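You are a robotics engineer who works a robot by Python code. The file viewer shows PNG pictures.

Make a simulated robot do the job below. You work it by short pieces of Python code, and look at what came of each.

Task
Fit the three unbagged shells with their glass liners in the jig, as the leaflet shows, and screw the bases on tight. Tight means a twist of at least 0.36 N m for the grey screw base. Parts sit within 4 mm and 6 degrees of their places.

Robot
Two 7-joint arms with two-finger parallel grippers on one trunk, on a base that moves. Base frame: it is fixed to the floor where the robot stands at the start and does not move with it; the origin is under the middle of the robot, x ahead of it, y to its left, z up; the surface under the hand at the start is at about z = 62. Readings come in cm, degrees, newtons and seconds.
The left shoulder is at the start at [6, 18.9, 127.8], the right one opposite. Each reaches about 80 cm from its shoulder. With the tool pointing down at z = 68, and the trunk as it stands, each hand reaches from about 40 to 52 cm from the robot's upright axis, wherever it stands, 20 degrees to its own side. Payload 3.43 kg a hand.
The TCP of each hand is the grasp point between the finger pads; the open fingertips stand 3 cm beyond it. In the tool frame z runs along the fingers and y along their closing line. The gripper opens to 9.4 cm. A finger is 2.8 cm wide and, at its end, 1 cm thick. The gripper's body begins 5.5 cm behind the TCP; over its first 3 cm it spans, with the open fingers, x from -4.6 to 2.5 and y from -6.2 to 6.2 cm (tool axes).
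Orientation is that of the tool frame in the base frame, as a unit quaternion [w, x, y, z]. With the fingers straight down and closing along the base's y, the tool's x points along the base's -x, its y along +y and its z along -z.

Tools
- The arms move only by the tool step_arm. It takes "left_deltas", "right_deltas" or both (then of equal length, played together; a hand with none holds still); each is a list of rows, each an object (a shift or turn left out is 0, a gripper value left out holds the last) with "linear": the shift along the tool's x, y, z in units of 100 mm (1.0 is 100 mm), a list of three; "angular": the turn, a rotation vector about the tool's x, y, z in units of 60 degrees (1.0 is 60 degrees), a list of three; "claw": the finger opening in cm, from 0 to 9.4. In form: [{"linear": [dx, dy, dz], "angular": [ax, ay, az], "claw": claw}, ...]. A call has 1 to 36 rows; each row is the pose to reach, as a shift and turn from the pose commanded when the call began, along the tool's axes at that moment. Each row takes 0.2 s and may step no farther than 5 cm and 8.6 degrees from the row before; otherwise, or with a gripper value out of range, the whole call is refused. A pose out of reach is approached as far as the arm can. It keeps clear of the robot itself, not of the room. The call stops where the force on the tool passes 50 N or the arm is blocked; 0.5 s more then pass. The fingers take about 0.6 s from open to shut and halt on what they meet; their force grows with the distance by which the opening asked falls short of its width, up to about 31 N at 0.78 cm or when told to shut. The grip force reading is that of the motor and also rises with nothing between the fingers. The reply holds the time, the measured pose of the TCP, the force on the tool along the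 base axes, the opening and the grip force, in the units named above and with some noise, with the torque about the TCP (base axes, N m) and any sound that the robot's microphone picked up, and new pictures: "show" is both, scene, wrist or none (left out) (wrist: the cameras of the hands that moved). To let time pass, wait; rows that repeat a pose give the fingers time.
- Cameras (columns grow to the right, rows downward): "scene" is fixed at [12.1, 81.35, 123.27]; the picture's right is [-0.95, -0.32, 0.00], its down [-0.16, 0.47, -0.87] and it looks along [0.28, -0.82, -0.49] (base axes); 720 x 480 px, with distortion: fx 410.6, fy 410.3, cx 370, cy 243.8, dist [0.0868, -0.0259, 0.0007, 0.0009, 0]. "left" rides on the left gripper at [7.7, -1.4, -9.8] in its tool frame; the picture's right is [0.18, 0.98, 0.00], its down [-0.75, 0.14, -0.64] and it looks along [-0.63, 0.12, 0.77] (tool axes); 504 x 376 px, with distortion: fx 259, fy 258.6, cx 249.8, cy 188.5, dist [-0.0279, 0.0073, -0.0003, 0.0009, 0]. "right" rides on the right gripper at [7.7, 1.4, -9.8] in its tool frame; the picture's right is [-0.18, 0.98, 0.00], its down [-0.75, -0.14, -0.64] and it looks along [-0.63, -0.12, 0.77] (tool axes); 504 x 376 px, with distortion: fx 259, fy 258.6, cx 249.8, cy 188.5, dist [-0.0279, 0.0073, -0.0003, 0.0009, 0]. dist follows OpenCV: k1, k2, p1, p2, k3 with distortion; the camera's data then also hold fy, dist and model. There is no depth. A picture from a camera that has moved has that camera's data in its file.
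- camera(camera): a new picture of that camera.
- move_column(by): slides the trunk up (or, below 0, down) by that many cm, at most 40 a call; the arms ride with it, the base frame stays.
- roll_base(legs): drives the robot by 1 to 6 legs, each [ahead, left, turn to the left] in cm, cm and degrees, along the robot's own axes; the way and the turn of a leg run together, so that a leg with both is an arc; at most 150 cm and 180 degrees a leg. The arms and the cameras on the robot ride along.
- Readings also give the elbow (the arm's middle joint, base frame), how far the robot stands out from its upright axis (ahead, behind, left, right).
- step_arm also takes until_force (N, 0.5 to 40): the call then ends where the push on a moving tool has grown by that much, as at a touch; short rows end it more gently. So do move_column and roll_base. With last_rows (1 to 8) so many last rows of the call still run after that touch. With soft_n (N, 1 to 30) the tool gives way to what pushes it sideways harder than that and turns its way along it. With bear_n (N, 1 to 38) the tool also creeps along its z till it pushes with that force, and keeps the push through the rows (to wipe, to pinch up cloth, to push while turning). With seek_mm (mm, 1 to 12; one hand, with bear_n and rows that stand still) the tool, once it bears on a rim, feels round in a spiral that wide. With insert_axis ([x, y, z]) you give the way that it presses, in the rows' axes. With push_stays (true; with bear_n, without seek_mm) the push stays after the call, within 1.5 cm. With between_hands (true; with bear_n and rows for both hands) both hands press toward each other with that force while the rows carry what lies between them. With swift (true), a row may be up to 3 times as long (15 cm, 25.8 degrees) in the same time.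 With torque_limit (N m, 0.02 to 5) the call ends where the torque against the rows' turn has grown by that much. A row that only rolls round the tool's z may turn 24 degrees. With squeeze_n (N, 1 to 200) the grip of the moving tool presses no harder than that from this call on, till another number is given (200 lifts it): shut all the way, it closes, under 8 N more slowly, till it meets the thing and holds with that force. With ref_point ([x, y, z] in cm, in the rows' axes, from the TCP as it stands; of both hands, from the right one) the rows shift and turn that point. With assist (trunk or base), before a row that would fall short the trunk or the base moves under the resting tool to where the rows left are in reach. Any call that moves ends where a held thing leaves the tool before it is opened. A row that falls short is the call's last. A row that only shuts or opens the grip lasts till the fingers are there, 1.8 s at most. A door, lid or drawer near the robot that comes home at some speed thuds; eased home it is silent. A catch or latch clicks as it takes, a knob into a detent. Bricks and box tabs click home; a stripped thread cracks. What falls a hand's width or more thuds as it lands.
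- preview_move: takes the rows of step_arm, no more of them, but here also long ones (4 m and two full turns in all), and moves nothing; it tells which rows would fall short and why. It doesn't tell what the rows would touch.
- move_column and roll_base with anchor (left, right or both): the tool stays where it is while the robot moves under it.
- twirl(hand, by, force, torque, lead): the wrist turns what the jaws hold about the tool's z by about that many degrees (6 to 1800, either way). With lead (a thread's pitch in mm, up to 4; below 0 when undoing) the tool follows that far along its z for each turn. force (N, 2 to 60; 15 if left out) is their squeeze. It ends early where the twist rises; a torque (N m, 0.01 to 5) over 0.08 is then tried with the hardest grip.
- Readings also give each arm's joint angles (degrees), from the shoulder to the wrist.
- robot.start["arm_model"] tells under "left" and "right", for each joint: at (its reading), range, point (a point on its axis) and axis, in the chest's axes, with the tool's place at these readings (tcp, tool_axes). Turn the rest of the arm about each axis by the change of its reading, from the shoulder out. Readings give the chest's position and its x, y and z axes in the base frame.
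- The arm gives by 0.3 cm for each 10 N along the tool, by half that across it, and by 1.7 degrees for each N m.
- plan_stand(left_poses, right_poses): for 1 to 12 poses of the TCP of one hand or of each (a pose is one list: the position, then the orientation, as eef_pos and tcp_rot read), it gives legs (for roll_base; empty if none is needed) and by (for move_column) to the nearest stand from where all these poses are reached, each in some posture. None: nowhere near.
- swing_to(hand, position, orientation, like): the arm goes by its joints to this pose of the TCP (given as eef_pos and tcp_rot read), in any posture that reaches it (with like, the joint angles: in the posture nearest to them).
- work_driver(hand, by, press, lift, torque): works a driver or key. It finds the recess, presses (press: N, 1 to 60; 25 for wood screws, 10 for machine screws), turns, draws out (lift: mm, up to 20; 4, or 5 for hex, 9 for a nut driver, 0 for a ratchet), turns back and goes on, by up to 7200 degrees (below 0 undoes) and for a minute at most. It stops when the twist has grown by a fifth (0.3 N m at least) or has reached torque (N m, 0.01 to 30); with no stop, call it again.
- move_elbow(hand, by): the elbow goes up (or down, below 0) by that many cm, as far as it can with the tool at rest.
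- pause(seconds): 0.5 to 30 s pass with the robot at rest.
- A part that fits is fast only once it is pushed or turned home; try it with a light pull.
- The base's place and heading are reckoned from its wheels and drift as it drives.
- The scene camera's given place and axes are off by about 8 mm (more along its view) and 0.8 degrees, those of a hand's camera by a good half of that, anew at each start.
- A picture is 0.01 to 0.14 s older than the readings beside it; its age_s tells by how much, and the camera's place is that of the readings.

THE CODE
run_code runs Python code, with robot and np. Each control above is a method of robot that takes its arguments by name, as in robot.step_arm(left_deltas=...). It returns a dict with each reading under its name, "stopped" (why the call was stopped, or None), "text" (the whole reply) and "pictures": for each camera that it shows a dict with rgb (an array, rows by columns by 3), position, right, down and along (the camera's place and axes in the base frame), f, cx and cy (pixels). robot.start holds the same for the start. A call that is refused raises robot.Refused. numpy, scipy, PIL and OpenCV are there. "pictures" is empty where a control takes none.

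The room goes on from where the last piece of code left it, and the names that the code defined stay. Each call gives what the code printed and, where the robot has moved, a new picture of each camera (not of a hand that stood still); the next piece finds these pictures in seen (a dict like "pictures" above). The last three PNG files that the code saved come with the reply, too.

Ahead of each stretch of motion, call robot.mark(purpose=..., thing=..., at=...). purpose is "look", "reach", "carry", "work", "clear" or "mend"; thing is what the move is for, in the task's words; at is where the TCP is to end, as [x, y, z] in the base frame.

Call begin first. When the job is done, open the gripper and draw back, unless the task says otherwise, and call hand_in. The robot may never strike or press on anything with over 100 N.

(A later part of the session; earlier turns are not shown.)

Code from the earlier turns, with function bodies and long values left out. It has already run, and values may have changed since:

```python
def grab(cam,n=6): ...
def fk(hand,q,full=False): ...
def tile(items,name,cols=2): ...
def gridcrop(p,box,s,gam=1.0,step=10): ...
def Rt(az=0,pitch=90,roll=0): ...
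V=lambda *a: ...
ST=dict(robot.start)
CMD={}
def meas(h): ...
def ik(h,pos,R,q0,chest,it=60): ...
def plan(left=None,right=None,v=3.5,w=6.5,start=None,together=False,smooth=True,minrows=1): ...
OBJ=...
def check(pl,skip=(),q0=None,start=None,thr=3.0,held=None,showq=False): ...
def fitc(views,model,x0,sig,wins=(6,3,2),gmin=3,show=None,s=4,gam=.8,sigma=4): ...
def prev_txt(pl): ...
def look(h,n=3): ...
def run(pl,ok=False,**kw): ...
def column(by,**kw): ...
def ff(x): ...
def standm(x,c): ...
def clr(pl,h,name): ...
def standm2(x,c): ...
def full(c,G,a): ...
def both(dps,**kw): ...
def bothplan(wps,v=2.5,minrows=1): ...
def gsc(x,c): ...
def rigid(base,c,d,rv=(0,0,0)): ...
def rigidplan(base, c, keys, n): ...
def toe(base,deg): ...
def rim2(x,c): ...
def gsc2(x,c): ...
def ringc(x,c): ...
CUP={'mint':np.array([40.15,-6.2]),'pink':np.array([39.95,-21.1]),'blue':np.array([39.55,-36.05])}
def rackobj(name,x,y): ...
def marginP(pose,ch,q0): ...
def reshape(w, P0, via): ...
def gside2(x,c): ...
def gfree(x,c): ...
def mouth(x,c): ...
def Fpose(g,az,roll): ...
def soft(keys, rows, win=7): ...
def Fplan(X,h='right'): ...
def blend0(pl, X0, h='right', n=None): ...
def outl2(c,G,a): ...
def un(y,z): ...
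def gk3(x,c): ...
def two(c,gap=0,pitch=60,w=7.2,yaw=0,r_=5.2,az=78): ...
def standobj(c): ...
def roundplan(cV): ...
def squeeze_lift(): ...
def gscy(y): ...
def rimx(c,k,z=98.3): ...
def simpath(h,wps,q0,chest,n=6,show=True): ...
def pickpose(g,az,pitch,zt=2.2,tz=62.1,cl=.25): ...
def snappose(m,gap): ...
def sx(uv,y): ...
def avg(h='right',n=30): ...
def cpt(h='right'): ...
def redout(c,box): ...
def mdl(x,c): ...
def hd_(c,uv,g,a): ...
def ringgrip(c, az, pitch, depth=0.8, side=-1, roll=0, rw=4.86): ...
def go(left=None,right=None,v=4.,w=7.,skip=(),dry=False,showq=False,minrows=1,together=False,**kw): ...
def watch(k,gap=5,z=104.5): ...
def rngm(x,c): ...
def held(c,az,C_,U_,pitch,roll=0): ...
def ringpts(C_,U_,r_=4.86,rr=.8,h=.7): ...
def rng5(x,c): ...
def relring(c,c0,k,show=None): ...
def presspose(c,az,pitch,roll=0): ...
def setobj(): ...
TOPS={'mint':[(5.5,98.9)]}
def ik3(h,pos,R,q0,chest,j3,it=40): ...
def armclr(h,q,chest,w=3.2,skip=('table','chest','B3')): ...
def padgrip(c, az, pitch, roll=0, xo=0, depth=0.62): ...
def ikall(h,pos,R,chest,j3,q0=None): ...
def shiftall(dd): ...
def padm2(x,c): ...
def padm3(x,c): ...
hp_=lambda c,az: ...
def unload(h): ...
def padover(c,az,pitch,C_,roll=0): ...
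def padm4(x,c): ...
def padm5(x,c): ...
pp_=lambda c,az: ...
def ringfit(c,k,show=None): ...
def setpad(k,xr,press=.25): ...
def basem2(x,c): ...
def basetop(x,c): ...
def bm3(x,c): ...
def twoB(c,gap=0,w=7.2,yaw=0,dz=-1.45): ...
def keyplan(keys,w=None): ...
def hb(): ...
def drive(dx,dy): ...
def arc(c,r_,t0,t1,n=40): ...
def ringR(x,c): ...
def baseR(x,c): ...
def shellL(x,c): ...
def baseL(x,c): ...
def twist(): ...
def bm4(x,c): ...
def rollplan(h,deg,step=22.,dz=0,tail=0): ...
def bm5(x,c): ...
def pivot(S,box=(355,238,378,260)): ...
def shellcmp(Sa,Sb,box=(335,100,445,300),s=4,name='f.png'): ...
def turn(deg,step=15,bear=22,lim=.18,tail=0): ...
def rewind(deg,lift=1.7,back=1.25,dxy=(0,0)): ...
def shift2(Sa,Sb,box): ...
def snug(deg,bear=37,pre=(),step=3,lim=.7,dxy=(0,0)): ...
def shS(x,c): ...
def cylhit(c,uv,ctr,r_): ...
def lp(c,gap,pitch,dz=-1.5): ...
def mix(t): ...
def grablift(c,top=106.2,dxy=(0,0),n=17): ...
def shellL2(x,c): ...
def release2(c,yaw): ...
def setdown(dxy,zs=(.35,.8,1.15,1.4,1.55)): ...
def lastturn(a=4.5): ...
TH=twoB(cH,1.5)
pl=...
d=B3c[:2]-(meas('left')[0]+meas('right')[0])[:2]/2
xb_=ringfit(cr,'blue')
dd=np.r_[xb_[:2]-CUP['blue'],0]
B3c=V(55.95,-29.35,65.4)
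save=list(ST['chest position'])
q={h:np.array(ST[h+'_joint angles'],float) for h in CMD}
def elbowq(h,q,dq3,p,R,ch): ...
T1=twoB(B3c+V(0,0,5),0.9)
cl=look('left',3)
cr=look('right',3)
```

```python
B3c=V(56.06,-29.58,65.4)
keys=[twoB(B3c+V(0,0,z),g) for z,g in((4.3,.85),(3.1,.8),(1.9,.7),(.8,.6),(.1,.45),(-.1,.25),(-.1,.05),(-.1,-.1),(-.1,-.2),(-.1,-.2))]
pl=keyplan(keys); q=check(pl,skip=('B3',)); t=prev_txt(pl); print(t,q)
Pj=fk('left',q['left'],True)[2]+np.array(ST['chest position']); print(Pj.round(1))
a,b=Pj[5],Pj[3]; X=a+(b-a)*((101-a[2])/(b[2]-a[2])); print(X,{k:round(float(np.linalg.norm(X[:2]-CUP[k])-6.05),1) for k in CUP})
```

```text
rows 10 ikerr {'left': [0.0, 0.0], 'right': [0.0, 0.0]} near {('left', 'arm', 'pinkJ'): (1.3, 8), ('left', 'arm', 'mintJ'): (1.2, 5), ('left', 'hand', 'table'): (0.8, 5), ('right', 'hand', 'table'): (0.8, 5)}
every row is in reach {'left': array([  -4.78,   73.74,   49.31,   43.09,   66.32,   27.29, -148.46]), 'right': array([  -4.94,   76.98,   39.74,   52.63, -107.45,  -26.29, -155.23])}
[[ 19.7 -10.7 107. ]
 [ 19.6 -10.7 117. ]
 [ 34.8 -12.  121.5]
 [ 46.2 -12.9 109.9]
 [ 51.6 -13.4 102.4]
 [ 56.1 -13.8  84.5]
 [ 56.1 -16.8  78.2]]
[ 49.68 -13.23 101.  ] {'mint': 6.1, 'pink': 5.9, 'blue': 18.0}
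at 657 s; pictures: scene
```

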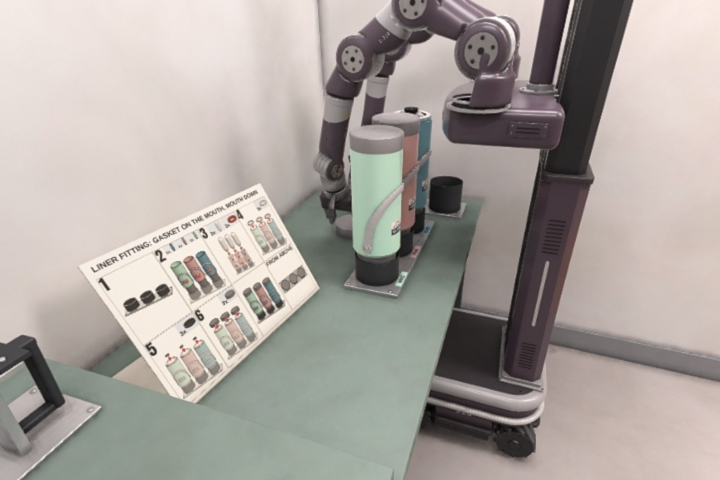

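```python
r=run(pl,ok=True)
cr=look('right',3); print(hb()); xb=fitc([cr],baseR,B3c,np.array([.4,.4,.05]),wins=(5,3,1.5))
```

```text
t 659.3 stopped None
  left [ 56.06 -22.16  66.04] dcmd [0.   0.3  0.09] 0.8deg F [-0.9, 8.1, 0.0] T [0.17, 0.01, -0.09] w 7.2 0.3 q [-4, 72, 50, 43, 65, 27, -148]
  right [ 56.04 -36.75  65.81] dcmd [-0.02 -0.05 -0.14] 0.7deg F [1.4, -9.8, -0.6] T [-0.2, 0.02, -0.01] w 7.3 0.3 q [-6, 78, 36, 56, -105, -25, -157]
  > left joints allow a turn about the tool's z of: [50.0, -340.0]
  > right joints allow a turn about the tool's z of: [340.0, -40.0]
  > stops so far: 1
[ 56.05 -29.45  65.2 ]
fit [ 56.07 -29.51  65.27] n 53 med 0.03 px
at 659 s; pictures: scene, right, left
```

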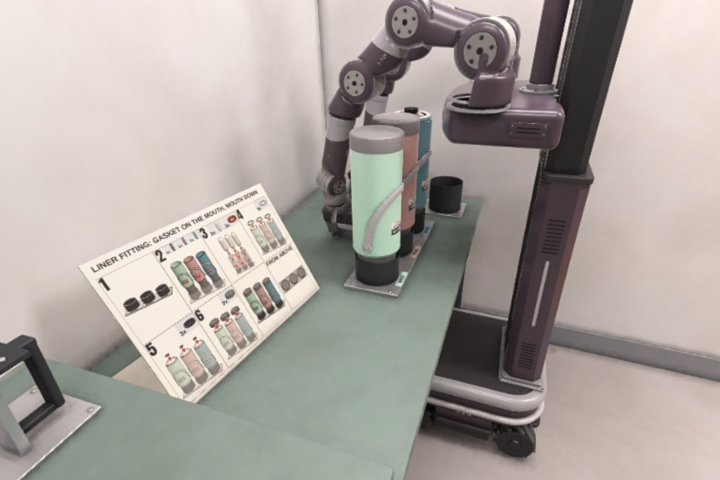

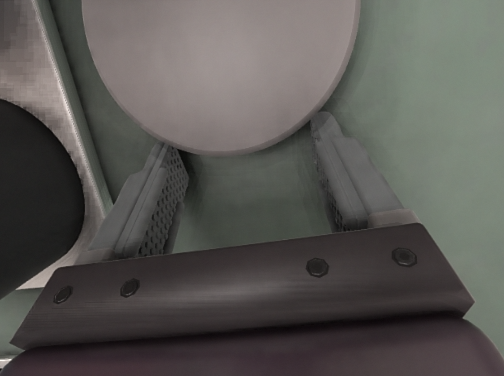

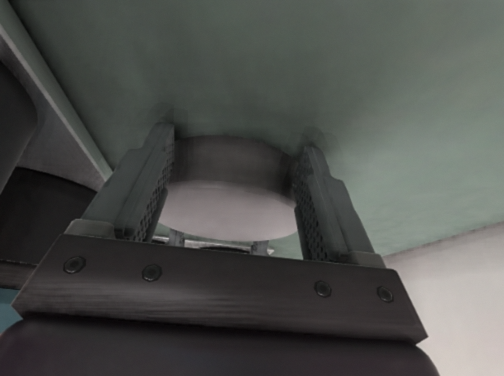

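```python
OBJ.pop('B3',None)
pl=grablift(V(56.06,-29.5,65.3),top=106.2,dxy=(1.2,0)); check(pl,showq=11); t=prev_txt(pl); print(t); assert 'every row' in t
robot.mark(purpose='carry',thing='third grey screw base',at=[39.7,-27.8,102.0])
r=run(pl,between_hands=True,bear_n=18,ok=True); print(hb())
cl=look('left',3); cr=look('right',3)
xb=fitc([cr],baseR,hb(),np.array([.4,.4,.2]),wins=(5,3,1.5)); xl=fitc([cl],baseL,hb(),np.array([.4,.4,.2]),wins=(4,2,1.5))
xb_=ringfit(cr,'blue')
```

```text
left 0 [ 56. -22.  66.] [  -5.   73.   50.   43.   65.   27. -148.] 0.0 0.0
right 0 [ 56. -37.  66.] [  -5.   78.   36.   56. -106.  -26. -157.] 0.0 0.0
left 11 [ 57. -22.  80.] [  -5.   42.   55.   66.   60.   28. -142.] 0.0 0.0
right 11 [ 57. -37.  80.] [  -5.   49.   42.   77. -112.  -26. -150.] 0.0 0.0
left 22 [ 57. -22. 107.] [  -5.   11.   31.   93.   33.   48. -109.] 0.0 0.0
right 22 [ 57. -37. 107.] [  -5.   18.   18.  102. -145.  -46. -110.] 0.0 0.0
rows 23 ikerr {'left': [0.0, 0.0], 'right': [0.0, 0.0]} near {('left', 'hand', 'table'): (0.9, 3), ('left', 'arm', 'pinkJ'): (1.5, 3), ('left', 'arm', 'mintJ'): (1.5, 3), ('right', 'hand', 'table'): (0.6, 0)}
every row is in reach
t 664.4 stopped None
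  left [ 57.36 -22.23 106.9 ] dcmd [ 0.1  -0.07 -0.04] 0.2deg F [-2.2, 16.5, 0.8] T [0.38, 0.01, -0.27] w 7.23 2.2 q [-4, 8, 37, 89, 32, 50, -107]
  right [ 57.23 -36.62 106.74] dcmd [-0.01  0.13  0.03] 0.6deg F [2.5, -15.6, -0.9] T [-0.35, -0.01, -0.07] w 7.34 2.1 q [-6, 18, 16, 103, -145, -45, -109]
  > left joints allow a turn about the tool's z of: [70.0, -280.0]
  > right joints allow a turn about the tool's z of: [280.0, -60.0]
  > stops so far: 1
[ 57.3  -29.42 106.09]
fit [ 57.31 -29.44 106.16] n 52 med 0.05 px
fit [ 57.28 -29.46 106.2 ] n 57 med 0.05 px
fit [ 39.85 -35.06  98.58  -0.01   0.01] n 68 med 0.10 px
at 664 s; pictures: scene, right, left
```

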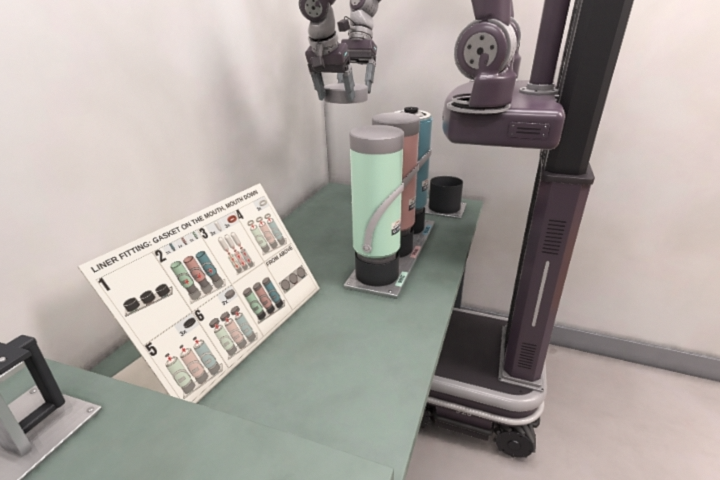

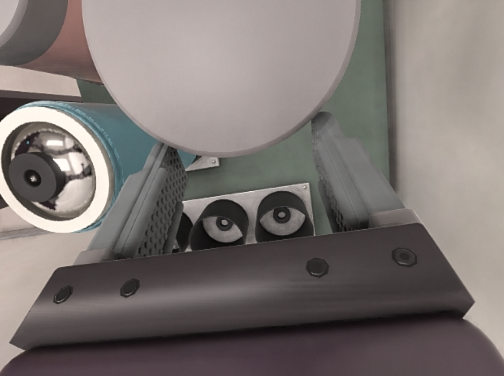

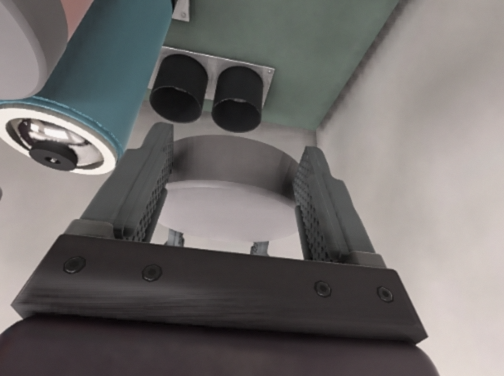

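```python
HOFF=V(0,0,106.17-(meas('left')[0][2]+meas('right')[0][2])/2); print(HOFF)
d=CUP['blue']+np.array([0,5.4])-hb()[:2]; print(d)
r=drive(*d)
cl=look('left',3); cr=look('right',3); print(hb())
xr=fitc([cr],ringR,np.r_[CUP['blue'],98.7],np.array([.8,.8,.05]),wins=(10,5,1.5),show='f1.png')
xb=fitc([cr],baseR,hb(),np.array([.4,.4,.05]),wins=(5,3,1.5))
xl=fitc([cl],baseL,hb(),np.array([.4,.4,.2]),wins=(4,2,1.5))
xm=fitc([cl],lambda x,c:[arc(V(x[0],x[1],100.9),5.95,-175,-5,50)],xr[:2]+np.array([.4,14.8]),np.array([.7,.7]),wins=(10,5,1.5),show='f2.png')
```

```text
[ 0.    0.   -0.65]
[-17.57  -0.32]
t 671.0 stopped None
  left [ 39.62 -22.68 107.03] dcmd [0. 0. 0.] 0.0deg F [-2.2, 15.7, -0.6] T [0.38, 0.05, -0.3] w 7.23 2.5 q [-4, 8, 37, 89, 32, 50, -107]
  right [ 39.38 -37.06 106.8 ] dcmd [0. 0. 0.] 0.0deg F [2.9, -16.9, -1.0] T [-0.38, -0.01, -0.1] w 7.34 1.7 q [-6, 18, 16, 103, -145, -45, -109]
  > stops so far: 1
[-4.48, -30.15, -0.2] [-4.03, -30.09, 116.87]
[ 39.5  -29.87 106.27]
fit [ 39.48 -35.23  98.69] n 79 med 0.11 px
fit [ 39.46 -29.9  106.23] n 50 med 0.05 px
fit [ 39.56 -30.03 106.22] n 54 med 0.19 px
fit [ 39.97 -20.43] n 46 med 0.24 px
at 671 s; pictures: scene, right, left, f1.png, f2.png
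```

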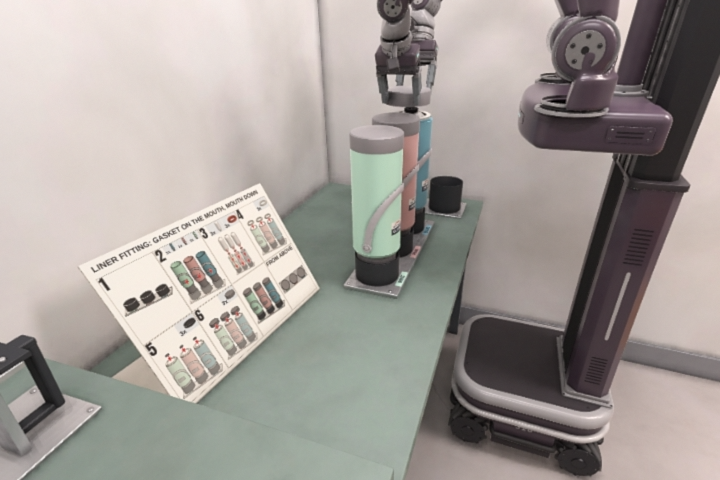

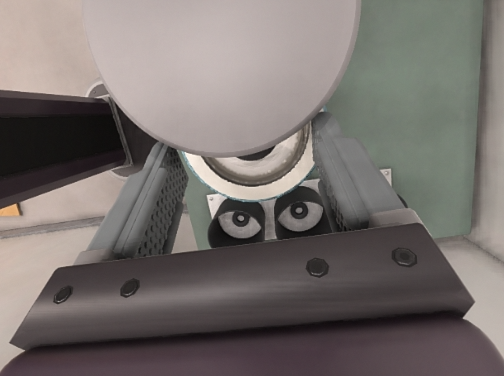

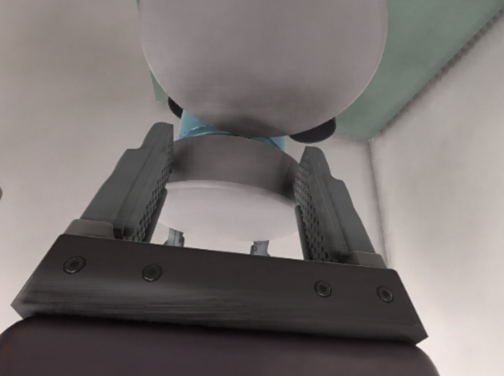

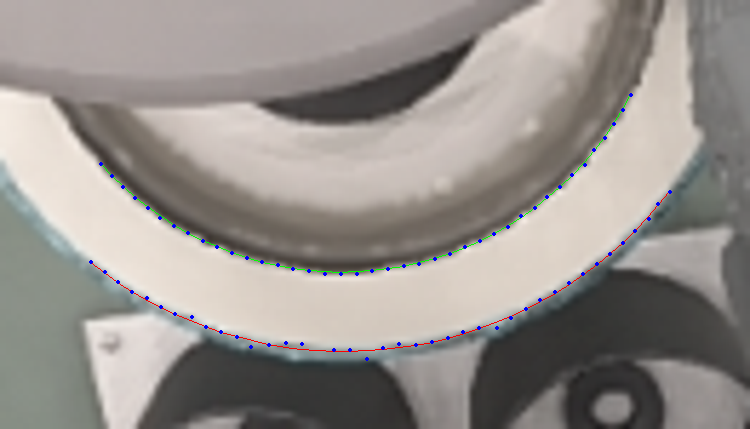

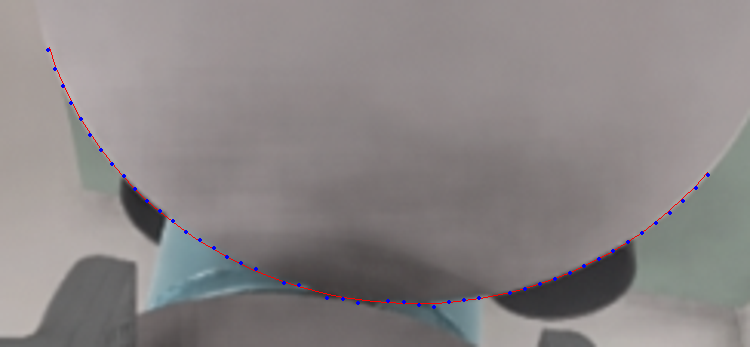

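```python
dd=V(-.03,-5.32,0); tgt=hb()+dd; shiftall(np.r_[tgt[:2]-CUP['blue'],0]); CUP['pink']=xm.copy(); setobj(); print(CUP)
B0={h:CMD[h] for h in CMD}; dz=102.3-hb()[2]
pl=rigidplan(B0,hb(),[(dd*.68,(0,0,0)),(dd*.99+V(0,0,-1.3),(0,0,0)),(dd+V(0,0,dz),(0,0,0))],9)
check(pl,skip=('blueJ',)); t=prev_txt(pl); print(t); assert 'every row' in t
r=run(pl,between_hands=True,bear_n=16,ok=True); print(hb())
cl=look('left',3)
gridcrop(cl,(150,90,330,200),7).save('f3.png')
xl=fitc([cl],baseL,hb(),np.array([.4,.4,.2]),wins=(4,2,1.5))
```

```text
{'mint': array([40.14, -5.46]), 'pink': array([ 39.97, -20.43]), 'blue': array([ 39.47, -35.19])}
rows 9 ikerr {'left': [0.0, 0.0], 'right': [0.0, 0.0]} near {('left', 'hand', 'pinkJ'): (1.7, 8)}
every row is in reach
t 673.2 stopped None
  left [ 39.4  -27.88 102.98] dcmd [-0.19  0.12 -0.08] 0.3deg F [-1.6, 13.9, 0.9] T [0.3, 0.05, -0.19] w 7.23 1.9 q [-12, 12, 40, 86, 36, 43, -105]
  right [ 39.38 -42.26 102.66] dcmd [ 0.03  0.12 -0.17] 0.3deg F [2.2, -14.1, -0.5] T [-0.32, -0.04, -0.03] w 7.31 1.9 q [3, 21, 20, 103, -143, -43, -121]
  > left joints allow a turn about the tool's z of: [70.0, -280.0]
  > right joints allow a turn about the tool's z of: [290.0, -50.0]
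  > stops so far: 1
[ 39.39 -35.07 102.17]
fit [ 39.39 -34.81 102.25] n 55 med 0.19 px
at 673 s; pictures: scene, right, left, f3.png
```

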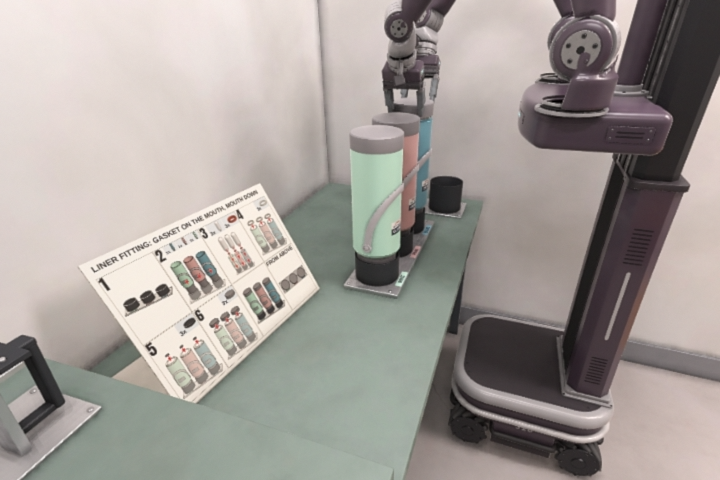

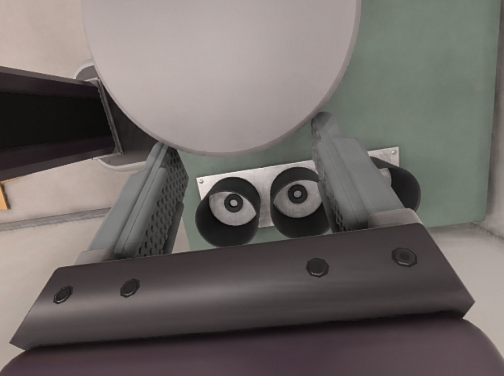

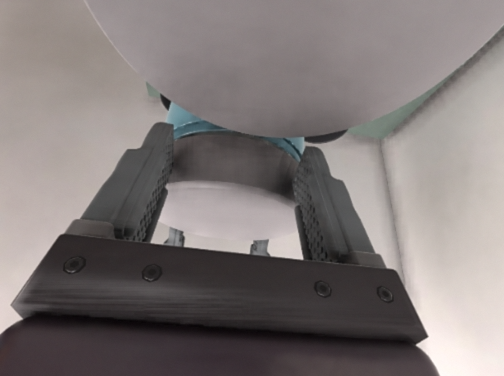

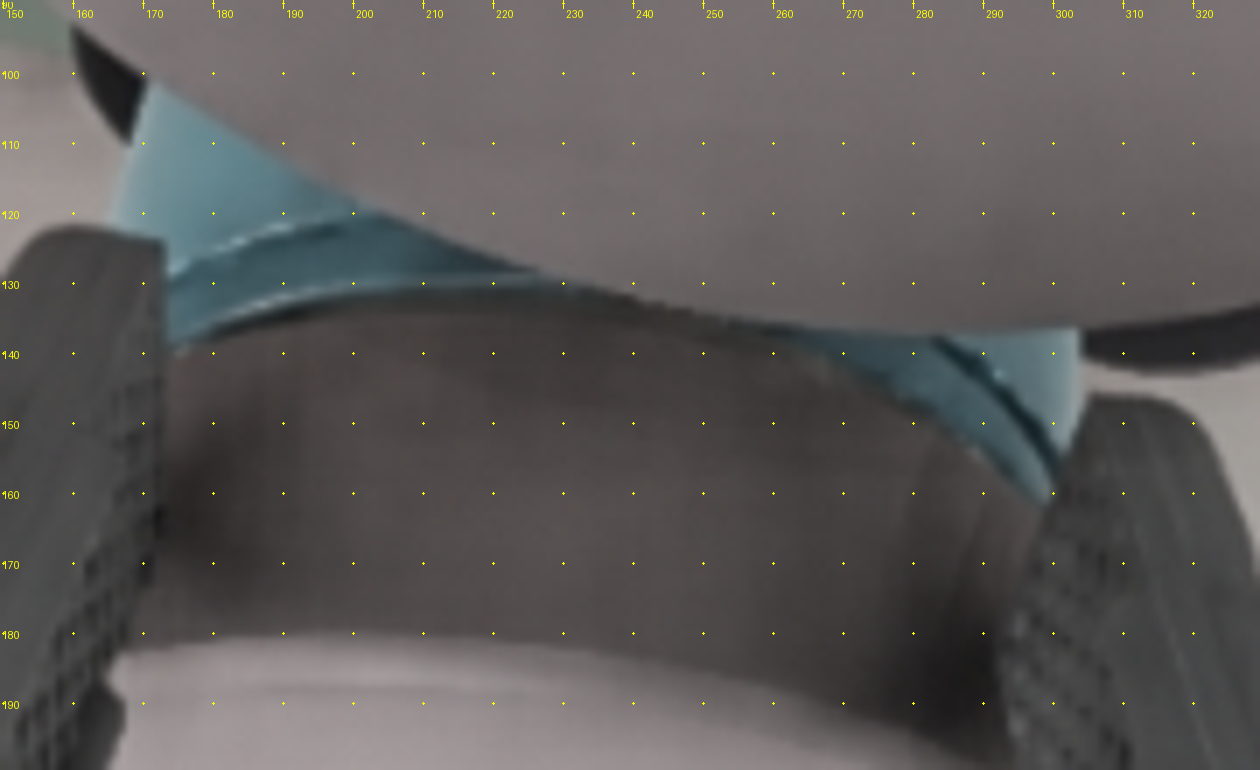

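```python
S0b=grab('scene',8)
B0={h:CMD[h] for h in CMD}; c=hb(); z1=101.45-c[2]
keys=[rigid(B0,c,(-.03,0,z),(0,0,a)) for z,a in((z1*.2,0),(z1*.55,0),(z1*.9,0),(z1-.15,0),(z1-.33,-1),(z1-.38,-3),(z1-.38,-5),(z1-.38,-5),(z1-.38,-5))]
r=run(keyplan(keys),between_hands=True,bear_n=16,ok=True); print(hb(),twist())
cl=look('left',3); gridcrop(cl,(150,90,330,260),6).save('f3.png')
```

```text
t 675.1 stopped None
  left [ 40.24 -28.03 102.18] dcmd [ 0.24 -0.12  0.3 ] 0.3deg F [-0.8, 16.8, 3.6] T [0.28, 0.19, -0.26] w 7.29 2.7 q [-12, 16, 39, 83, 35, 45, -109]
  right [ 38.79 -42.32 101.86] dcmd [ 0.07 -0.09  0.3 ] 0.7deg F [0.7, -15.7, 5.4] T [-0.21, -0.12, -0.21] w 7.4 3.5 q [3, 19, 22, 106, -138, -38, -122]
  > left_mean force: [-1.48, 16.6, 4.21]
  > right_mean force: [1.79, -15.59, 4.67]
  > left joints allow a turn about the tool's z of: [70.0, -280.0]
  > right joints allow a turn about the tool's z of: [290.0, -50.0]
  > stops so far: 1
[ 39.52 -35.17 101.37] -0.002980999999999512
at 675 s; pictures: scene, right, left, f3.png
```

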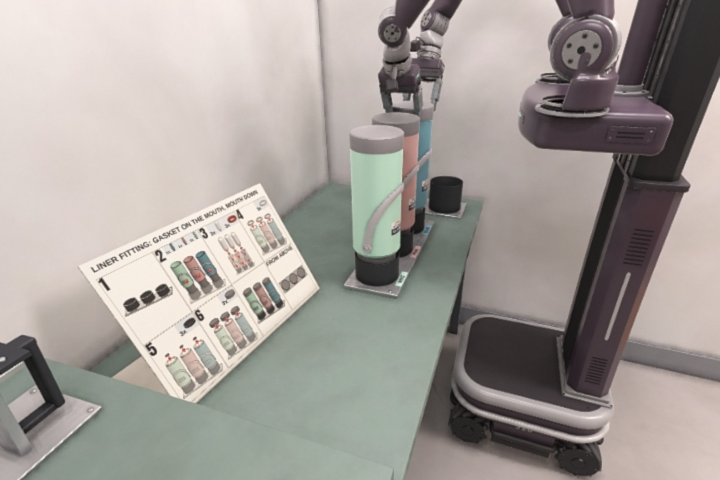

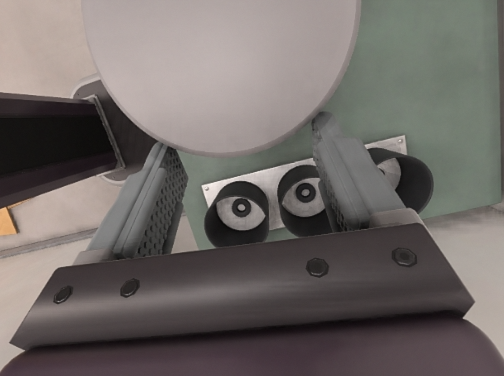

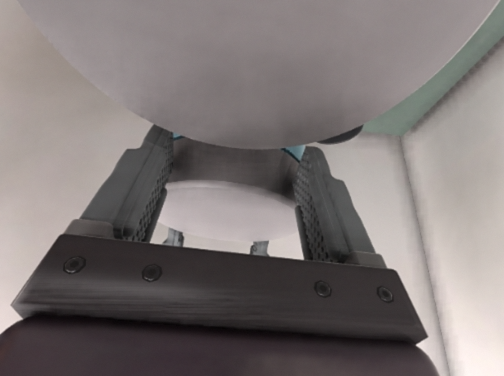

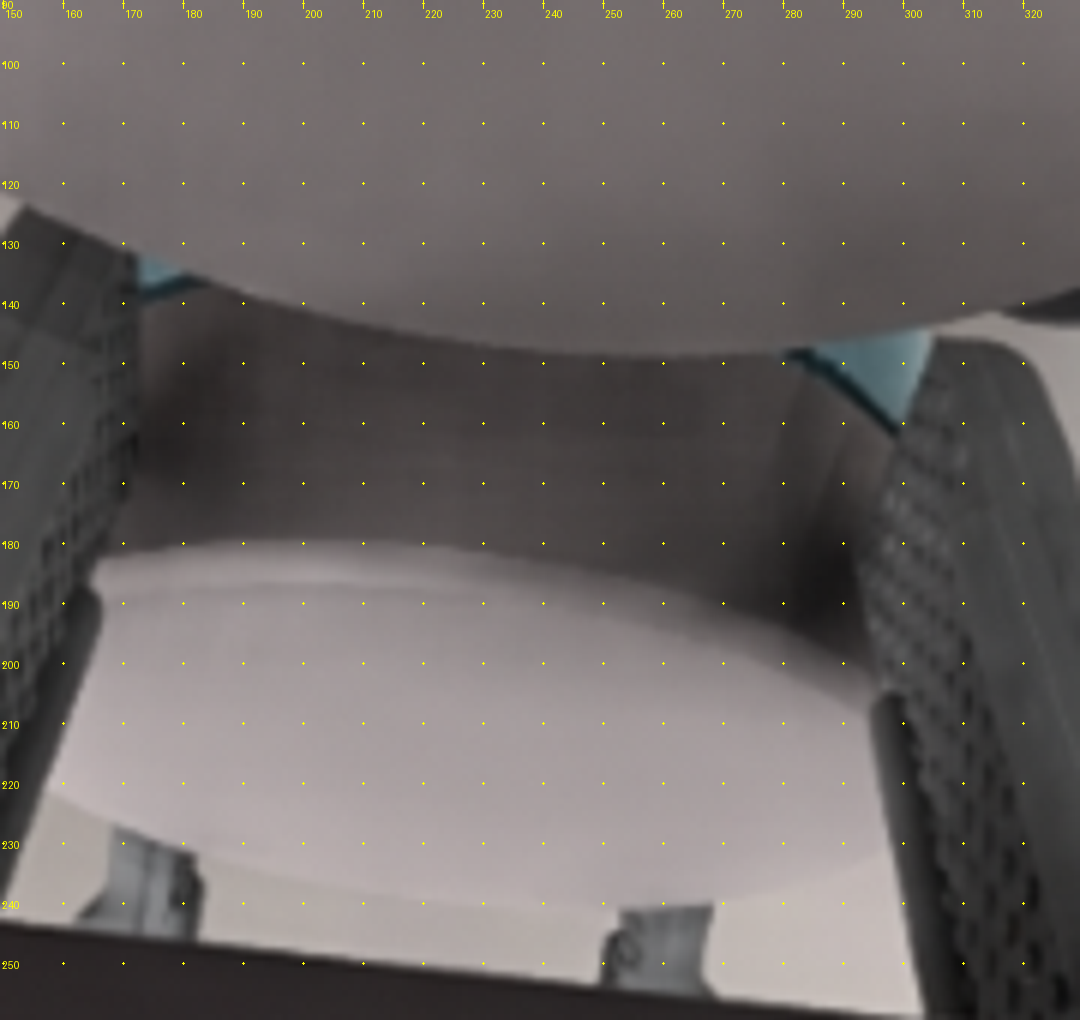

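```python
cB=hb().copy()
robot.mark(purpose='clear',thing='third grey screw base',at=[40.3,-27.5,108.8])
r=release2(cB,-5)
column(5.5)
cl=look('left',3); cr=look('right',3)
xr=fitc([cr],bm4,cB+V(0,0,.08),np.array([.4,.4,.02]),wins=(5,3,1.5)); xl=fitc([cl],bm4,xr,np.array([.4,.4,.02]),wins=(5,3,1.5),show='f.png')
cB=(xr+2*xl)/3; TOPS['blue']=[(6.05,101.5)]; CUP['blue']=cB[:2].copy(); setobj()
pl=plan(left=[(V(40.2,-30.5,108.3),Rt(-95,78,-18),8.4),(cB+V(0,0,3+1.0),Rt(-95,90,-45),8.4)],right=[(V(29,-50,109),Rt(62,62,-180),8.4)],v=3.5,w=8)
q=check(pl,showq=3,thr=6); print(prev_txt(pl))
```

```text
t 676.6 stopped None
  left [ 40.24 -27.45 103.32] dcmd [-0.08 -0.32 -0.26] 0.7deg F [0.5, 0.3, 0.7] T [0.02, 0.0, 0.01] w 8.36 0.1 q [-11, 14, 38, 84, 35, 47, -109]
  right [ 38.59 -42.84 103.08] dcmd [-0.12  0.38 -0.18] 1.0deg F [-0.3, -0.1, 0.3] T [-0.04, 0.0, -0.03] w 8.4 0.2 q [4, 19, 21, 106, -140, -41, -121]
  > left joints allow a turn about the tool's z of: [70.0, -280.0]
  > right joints allow a turn about the tool's z of: [290.0, -50.0]
  > stops so far: 1
t 677.8 stopped None
  left [ 40.41 -27.62 108.83] dcmd [0. 0. 0.] 0.0deg F [-0.3, 0.2, -0.4] T [0.0, 0.02, 0.03] w 8.36 0.0 q [-11, 15, 38, 84, 35, 47, -109]
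  right [ 38.66 -42.8  108.5 ] dcmd [0. 0. 0.] 0.0deg F [0.6, 1.6, 0.9] T [0.01, -0.01, 0.01] w 8.4 0.2 q [4, 19, 21, 106, -140, -41, -121]
  > stops so far: 1
fit [ 39.52 -35.18 101.43] n 56 med 0.01 px
fit [ 39.46 -35.33 101.42] n 28 med 0.11 px
left 0 [ 40. -28. 109.] [ -13.   16.   36.   83.   32.   46. -103.] 0.0 0.0
right 0 [ 38. -43. 109.] [   5.   18.   21.  107. -139.  -41. -121.] 0.0 0.0
left 3 [ 40. -31. 108.] [-23.  21.  30.  84.  14.  43. -61.] 0.0 0.0
right 3 [ 34. -46. 109.] [  12.    9.   26.  117. -131.  -36. -127.] 0.0 0.0
left 6 [ 40. -35. 106.] [-32.  29.  26.  79.   1.  45. -22.] 0.0 0.0
right 6 [ 29. -50. 109.] [  22.    0.   30.  126. -125.  -35. -134.] 0.0 0.0
left 7 [ 39. -35. 105.] [-33.  30.  25.  79.  -0.  46. -17.] 0.0 0.0
right 7 [ 29. -50. 109.] [  23.   -0.   30.  127. -124.  -34. -135.] 0.0 0.0
rows 8 ikerr {'left': [0.0, 0.0], 'right': [0.0, 0.0]} near {('left', 'hand', 'blueJ'): (0.9, 7), ('left', 'hand', 'pinkJ'): (5.0, 5), ('right', 'hand', 'blueJ'): (4.7, 0)}
every row is in reach
at 678 s; pictures: scene, right, left, f.png
```

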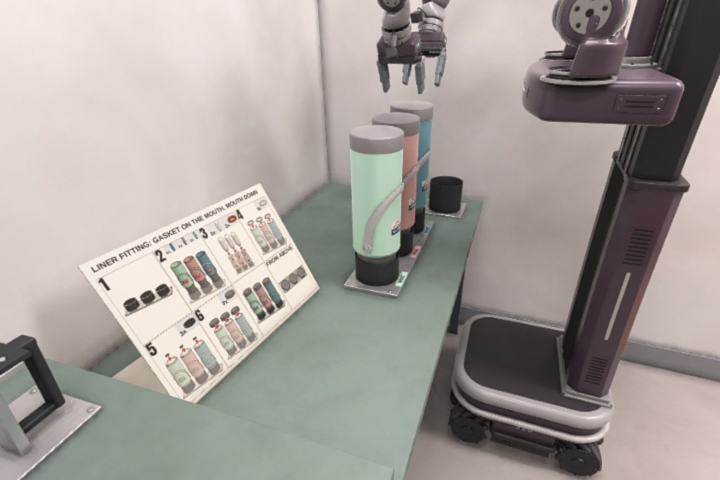

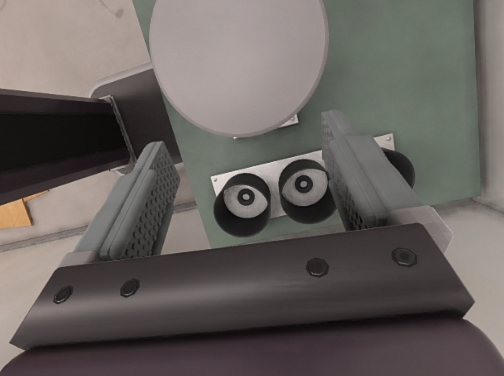

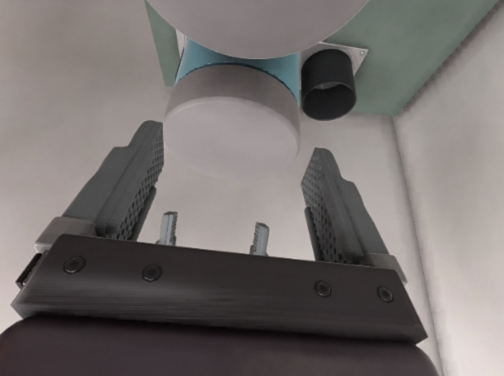

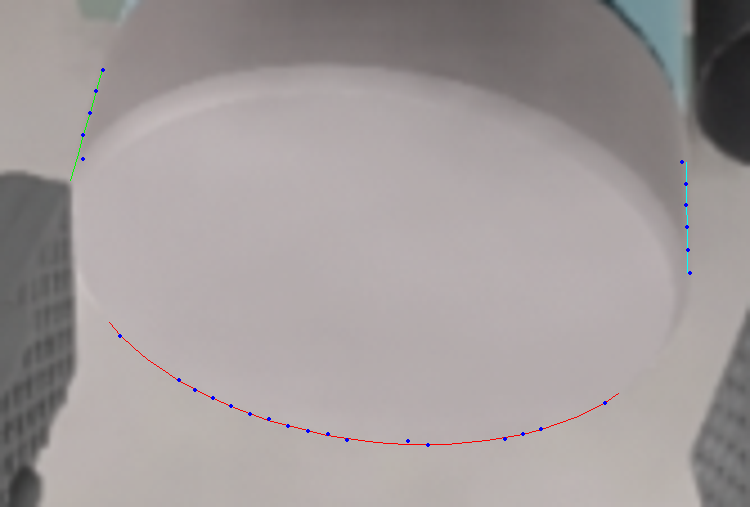

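```python
cB=cB+V(.1,.12,0)
pl=plan(left=[(V(40.2,-30.5,108.3),Rt(-95,78,-18),8.4),(cB+V(0,0,3+1.05),Rt(-95,90,-45),8.4)],right=[(V(28,-48.5,109),Rt(57,62,-180),8.4)],v=3.5,w=8)
q=check(pl); t=prev_txt(pl); print(t, (fk('right',q['right'],True)[2]+np.array(ST['chest position']))[:,1].min()); assert 'every row' in t
robot.mark(purpose='reach',thing='third grey screw base',at=[float(cB[0]),float(cB[1]),104.5])
r=run(pl)
deg=-(163-ST['left_joint angles'][6]); pl2=rollplan('left',deg); check(pl2,thr=5); t=prev_txt(pl2); print(deg,t); assert 'every row' in t
r=run(pl2)
cl=look('left',3); x=fitc([cl],bm5,cB,np.array([.4,.4,.1]),wins=(5,3,1.5),show='f.png'); print(x-meas('left')[0])
```

```text
rows 8 ikerr {'left': [0.0, 0.0], 'right': [0.0, 0.0]} near {('left', 'hand', 'blueJ'): (1.0, 7)}
every row is in reach -56.572785307617536
t 680.5 stopped None
  left [ 39.3  -34.92 105.47] dcmd [-0.28  0.24 -0.01] 0.4deg F [-0.3, -0.3, 0.0] T [0.0, 0.04, 0.0] w 8.36 0.0 q [-32, 27, 29, 78, 0, 45, -18]
  right [ 27.99 -48.57 109.23] dcmd [-0.01 -0.07  0.23] 0.2deg F [0.7, -0.2, -0.4] T [0.01, 0.0, 0.0] w 8.4 0.2 q [20, -6, 33, 130, -118, -31, -134]
  > left joints allow a turn about the tool's z of: [150.0, -190.0]
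  > right joints allow a turn about the tool's z of: [310.0, -40.0]
  > stops so far: 1
rows 10 ikerr {'left': [0.0, 0.0]} near {('left', 'hand', 'blueJ'): (0.9, 3), ('left', 'hand', 'pinkJ'): (3.7, 2), ('Lhand', 'Rhand'): (4.8, 4)}
-180.9 every row is in reach
t 682.9 stopped None
  left [ 39.4  -34.92 105.65] dcmd [0.1  0.   0.18] 0.5deg F [-1.1, 0.9, 0.3] T [0.01, -0.01, 0.0] w 8.36 0.1 q [-32, 28, 28, 78, 0, 46, 163]
  right [ 28.   -48.57 109.23] dcmd [0.01 0.   0.  ] 0.0deg F [0.2, -0.4, -0.6] T [-0.01, -0.03, -0.01] w 8.4 0.1 q [20, -6, 33, 130, -118, -31, -134]
  > left joints allow a turn about the tool's z of: [330.0, -10.0]
  > stops so far: 1
fit [ 39.45 -35.08 101.46] n 57 med 0.10 px
[ 0.05 -0.16 -4.19]
at 683 s; pictures: scene, right, left, f.png
```

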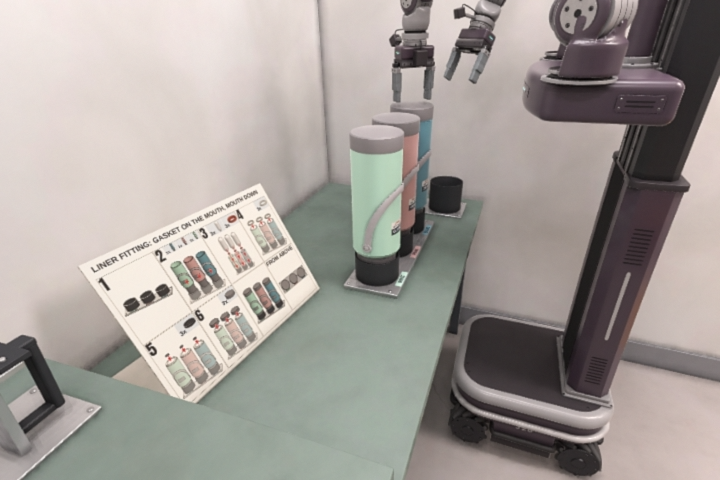

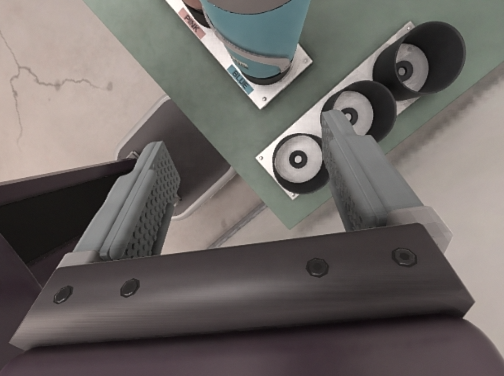

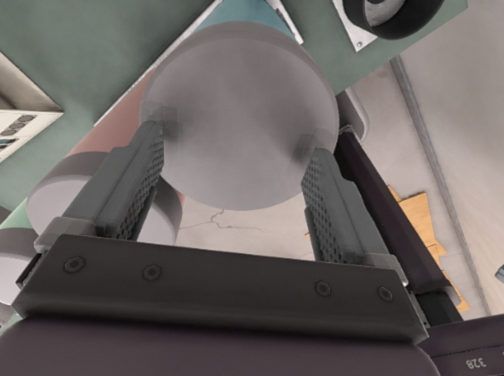

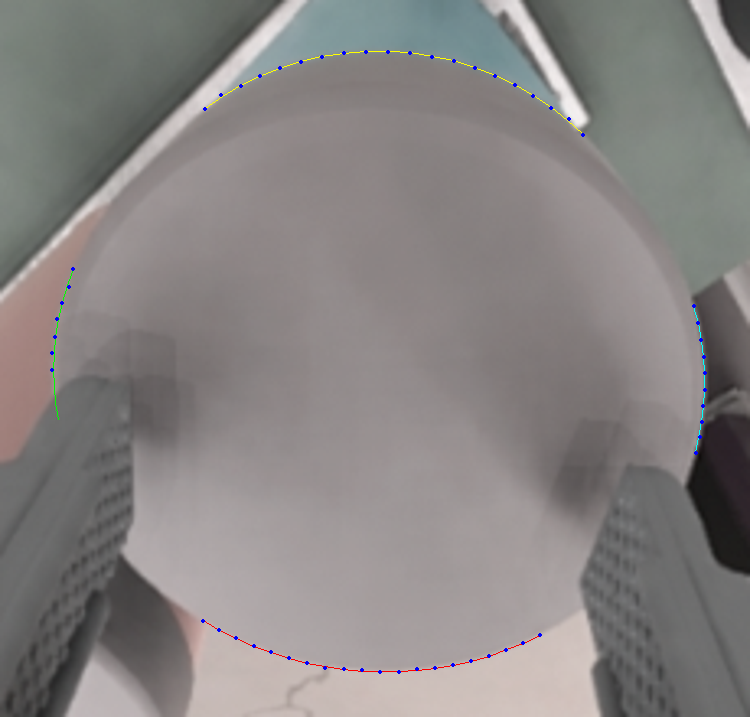

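```python
S0b=grab('scene',8); BXB=(418,176,428,194); R0=look('right',3)
robot.mark(purpose='work',thing='third grey screw base',at=[39.45,-35.1,104.0])
setdown((.08,-.15),zs=(.35,.8,1.2,1.45,1.62))
r=turn(326,step=18,bear=22,lim=.18)
S1=grab('scene',8); print(shift2(S0b,S1,BXB)); shellcmp(S0b,S1,(385,90,445,240),6)
```

```text
t 684.0 stopped None
  left [ 39.42 -35.13 104.48] dcmd [-0.06 -0.06  0.45] 0.2deg F [-1.0, 1.2, 14.0] T [0.08, 0.26, 0.0] w 8.36 0.1 q [-32, 29, 29, 77, 0, 44, 163]
  right [ 27.85 -48.43 109.15] dcmd [-0.14  0.14 -0.08] 0.1deg F [-0.7, 0.4, 0.3] T [-0.02, 0.01, 0.03] w 8.4 0.0 q [20, -6, 33, 130, -118, -31, -134]
  > left joints allow a turn about the tool's z of: [330.0, -10.0]
  > stops so far: 1
t 688.5 stopped None
  left [ 39.55 -35.15 104.28] dcmd [ 0.13 -0.02 -0.2 ] 0.3deg F [-1.7, 2.9, 21.4] T [0.13, 0.27, 0.06] w 8.37 0.2 q [-32, 30, 28, 77, 0, 44, -163]
  right [ 27.76 -48.61 109.2 ] dcmd [-0.23 -0.04 -0.03] 0.1deg F [0.1, -0.6, 0.1] T [0.01, -0.06, 0.0] w 8.4 0.0 q [20, -6, 33, 130, -118, -31, -134]
  > left joints allow a turn about the tool's z of: [10.0, -330.0]
  > stops so far: 1
turned 326.0 dz -0.20 Tz 0.06
(array([-0.1,  0. ]), 0.993)
at 689 s; pictures: scene, left, f.png
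```

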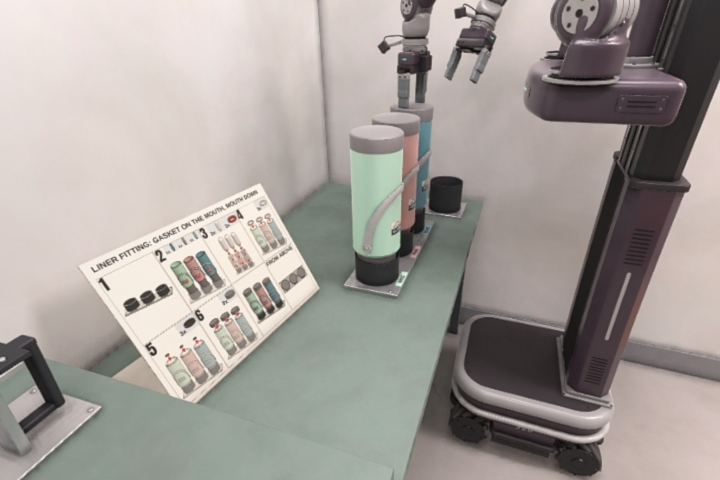

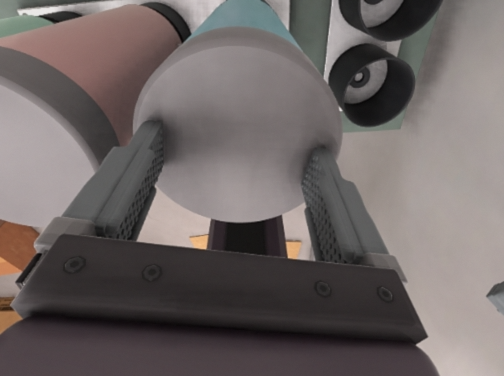

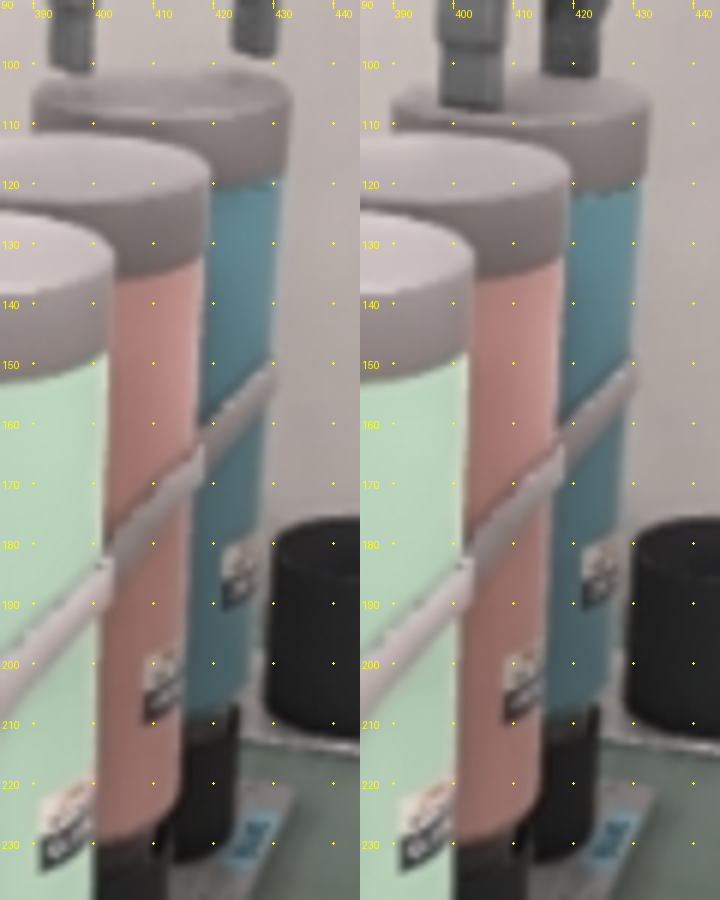

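```python
r=rewind(310)
r=turn(205,step=18,bear=26,lim=.3)
if not r['stopped']:
    r=snug(68,bear=37,pre=(.3,),step=4,lim=.48)
S3=grab('scene',8); print(shift2(S0b,S3,BXB)); shellcmp(S0b,S3,(385,90,445,240),6)
```

```text
t 693.0 stopped None
  left [ 39.51 -35.11 104.29] dcmd [-0.04  0.04 -0.44] 0.4deg F [-0.5, 1.0, 9.7] T [0.13, 0.05, 0.03] w 8.37 0.2 q [-32, 30, 28, 78, 0, 44, 147]
  right [ 27.79 -48.49 109.07] dcmd [-0.2   0.08 -0.16] 0.0deg F [-0.1, -0.3, 0.0] T [0.02, 0.02, 0.03] w 8.4 0.0 q [20, -6, 33, 130, -118, -31, -134]
  > left joints allow a turn about the tool's z of: [320.0, -20.0]
  > stops so far: 1
t 696.0 stopped None
  left [ 39.49 -35.3  104.19] dcmd [-0.02 -0.19 -0.1 ] 0.2deg F [-0.8, 0.7, 25.0] T [0.19, 0.22, 0.11] w 8.38 0.1 q [-32, 31, 28, 78, 0, 44, -58]
  right [ 27.78 -48.51 109.2 ] dcmd [-0.21  0.06 -0.03] 0.2deg F [0.5, -0.5, 0.6] T [-0.02, -0.03, 0.02] w 8.4 0.1 q [20, -6, 33, 130, -118, -31, -134]
  > left joints allow a turn about the tool's z of: [110.0, -230.0]
  > stops so far: 1
turned 205.2 dz -0.10 Tz 0.11
t 701.5 stopped stopped in row 16 (left hand): the torque grew by the amount asked; the commanded pose is now the measured one
  left [ 39.76 -35.19 104.06] dcmd [0.27 0.11 0.17] 13.0deg F [-0.9, 0.0, 5.1] T [-0.08, 0.06, 0.07] w 8.38 0.1 q [-32, 31, 27, 78, 0, 44, -113]
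  right [ 27.96 -48.54 109.15] dcmd [-0.03  0.03 -0.08] 0.2deg F [0.4, 1.1, 0.1] T [0.02, 0.0, 0.01] w 8.4 0.0 q [20, -6, 33, 131, -118, -31, -133]
  > left joints allow a turn about the tool's z of: [50.0, -280.0]
  > stops so far: 1
  > stopped in row 16 (left hand): the torque grew by the amount asked; the commanded pose is now the measured one
turned 55.0 Tz 0.07
(array([-0.3,  0. ]), 0.95)
at 702 s; pictures: scene, left, f.png
```

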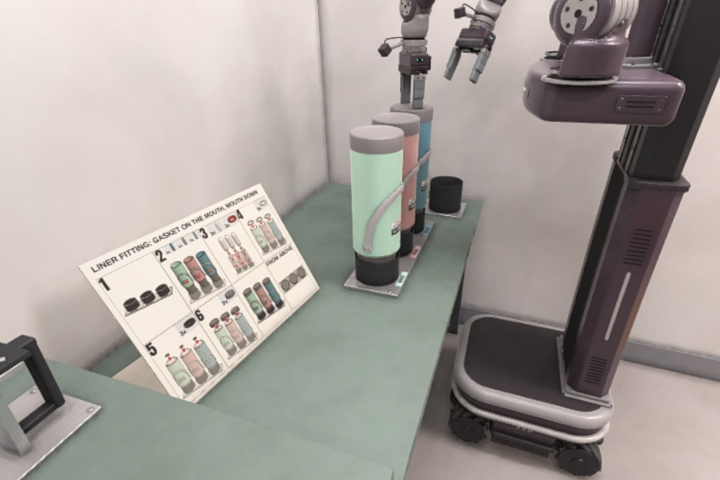

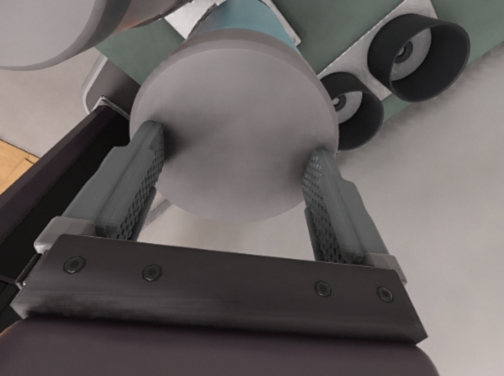

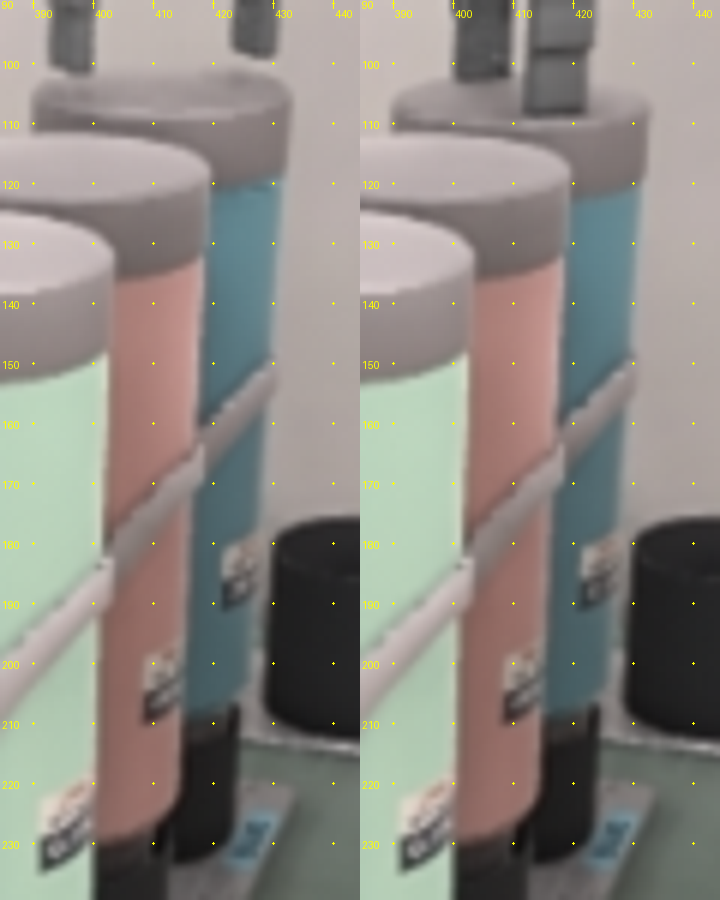

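```python
lastturn(6)
S4=grab('scene',8); print(shift2(S0b,S4,BXB))
R1=look('right',3); tile([gridcrop(R_,(190,0,330,100),6) for R_ in(R0,R1)],'f.png',1)
```

```text
t 703.5 stopped None
  left [ 39.78 -35.28 104.14] dcmd [ 0.02 -0.09  1.38] 0.8deg F [0.7, 1.1, 39.2] T [0.34, 0.31, 0.35] w 8.38 0.0 q [-32, 32, 27, 77, 0, 45, -118]
  right [ 27.62 -48.44 109.22] dcmd [-0.37  0.13 -0.01] 0.1deg F [0.0, 0.2, -0.4] T [-0.01, -0.02, -0.02] w 8.4 0.1 q [20, -6, 33, 130, -118, -31, -134]
  > left joints allow a turn about the tool's z of: [50.0, -290.0]
  > stops so far: 1
turned 5.300000000000011
(array([-1.2,  0.1]), 0.925)
at 703 s; pictures: scene, left, f.png
```

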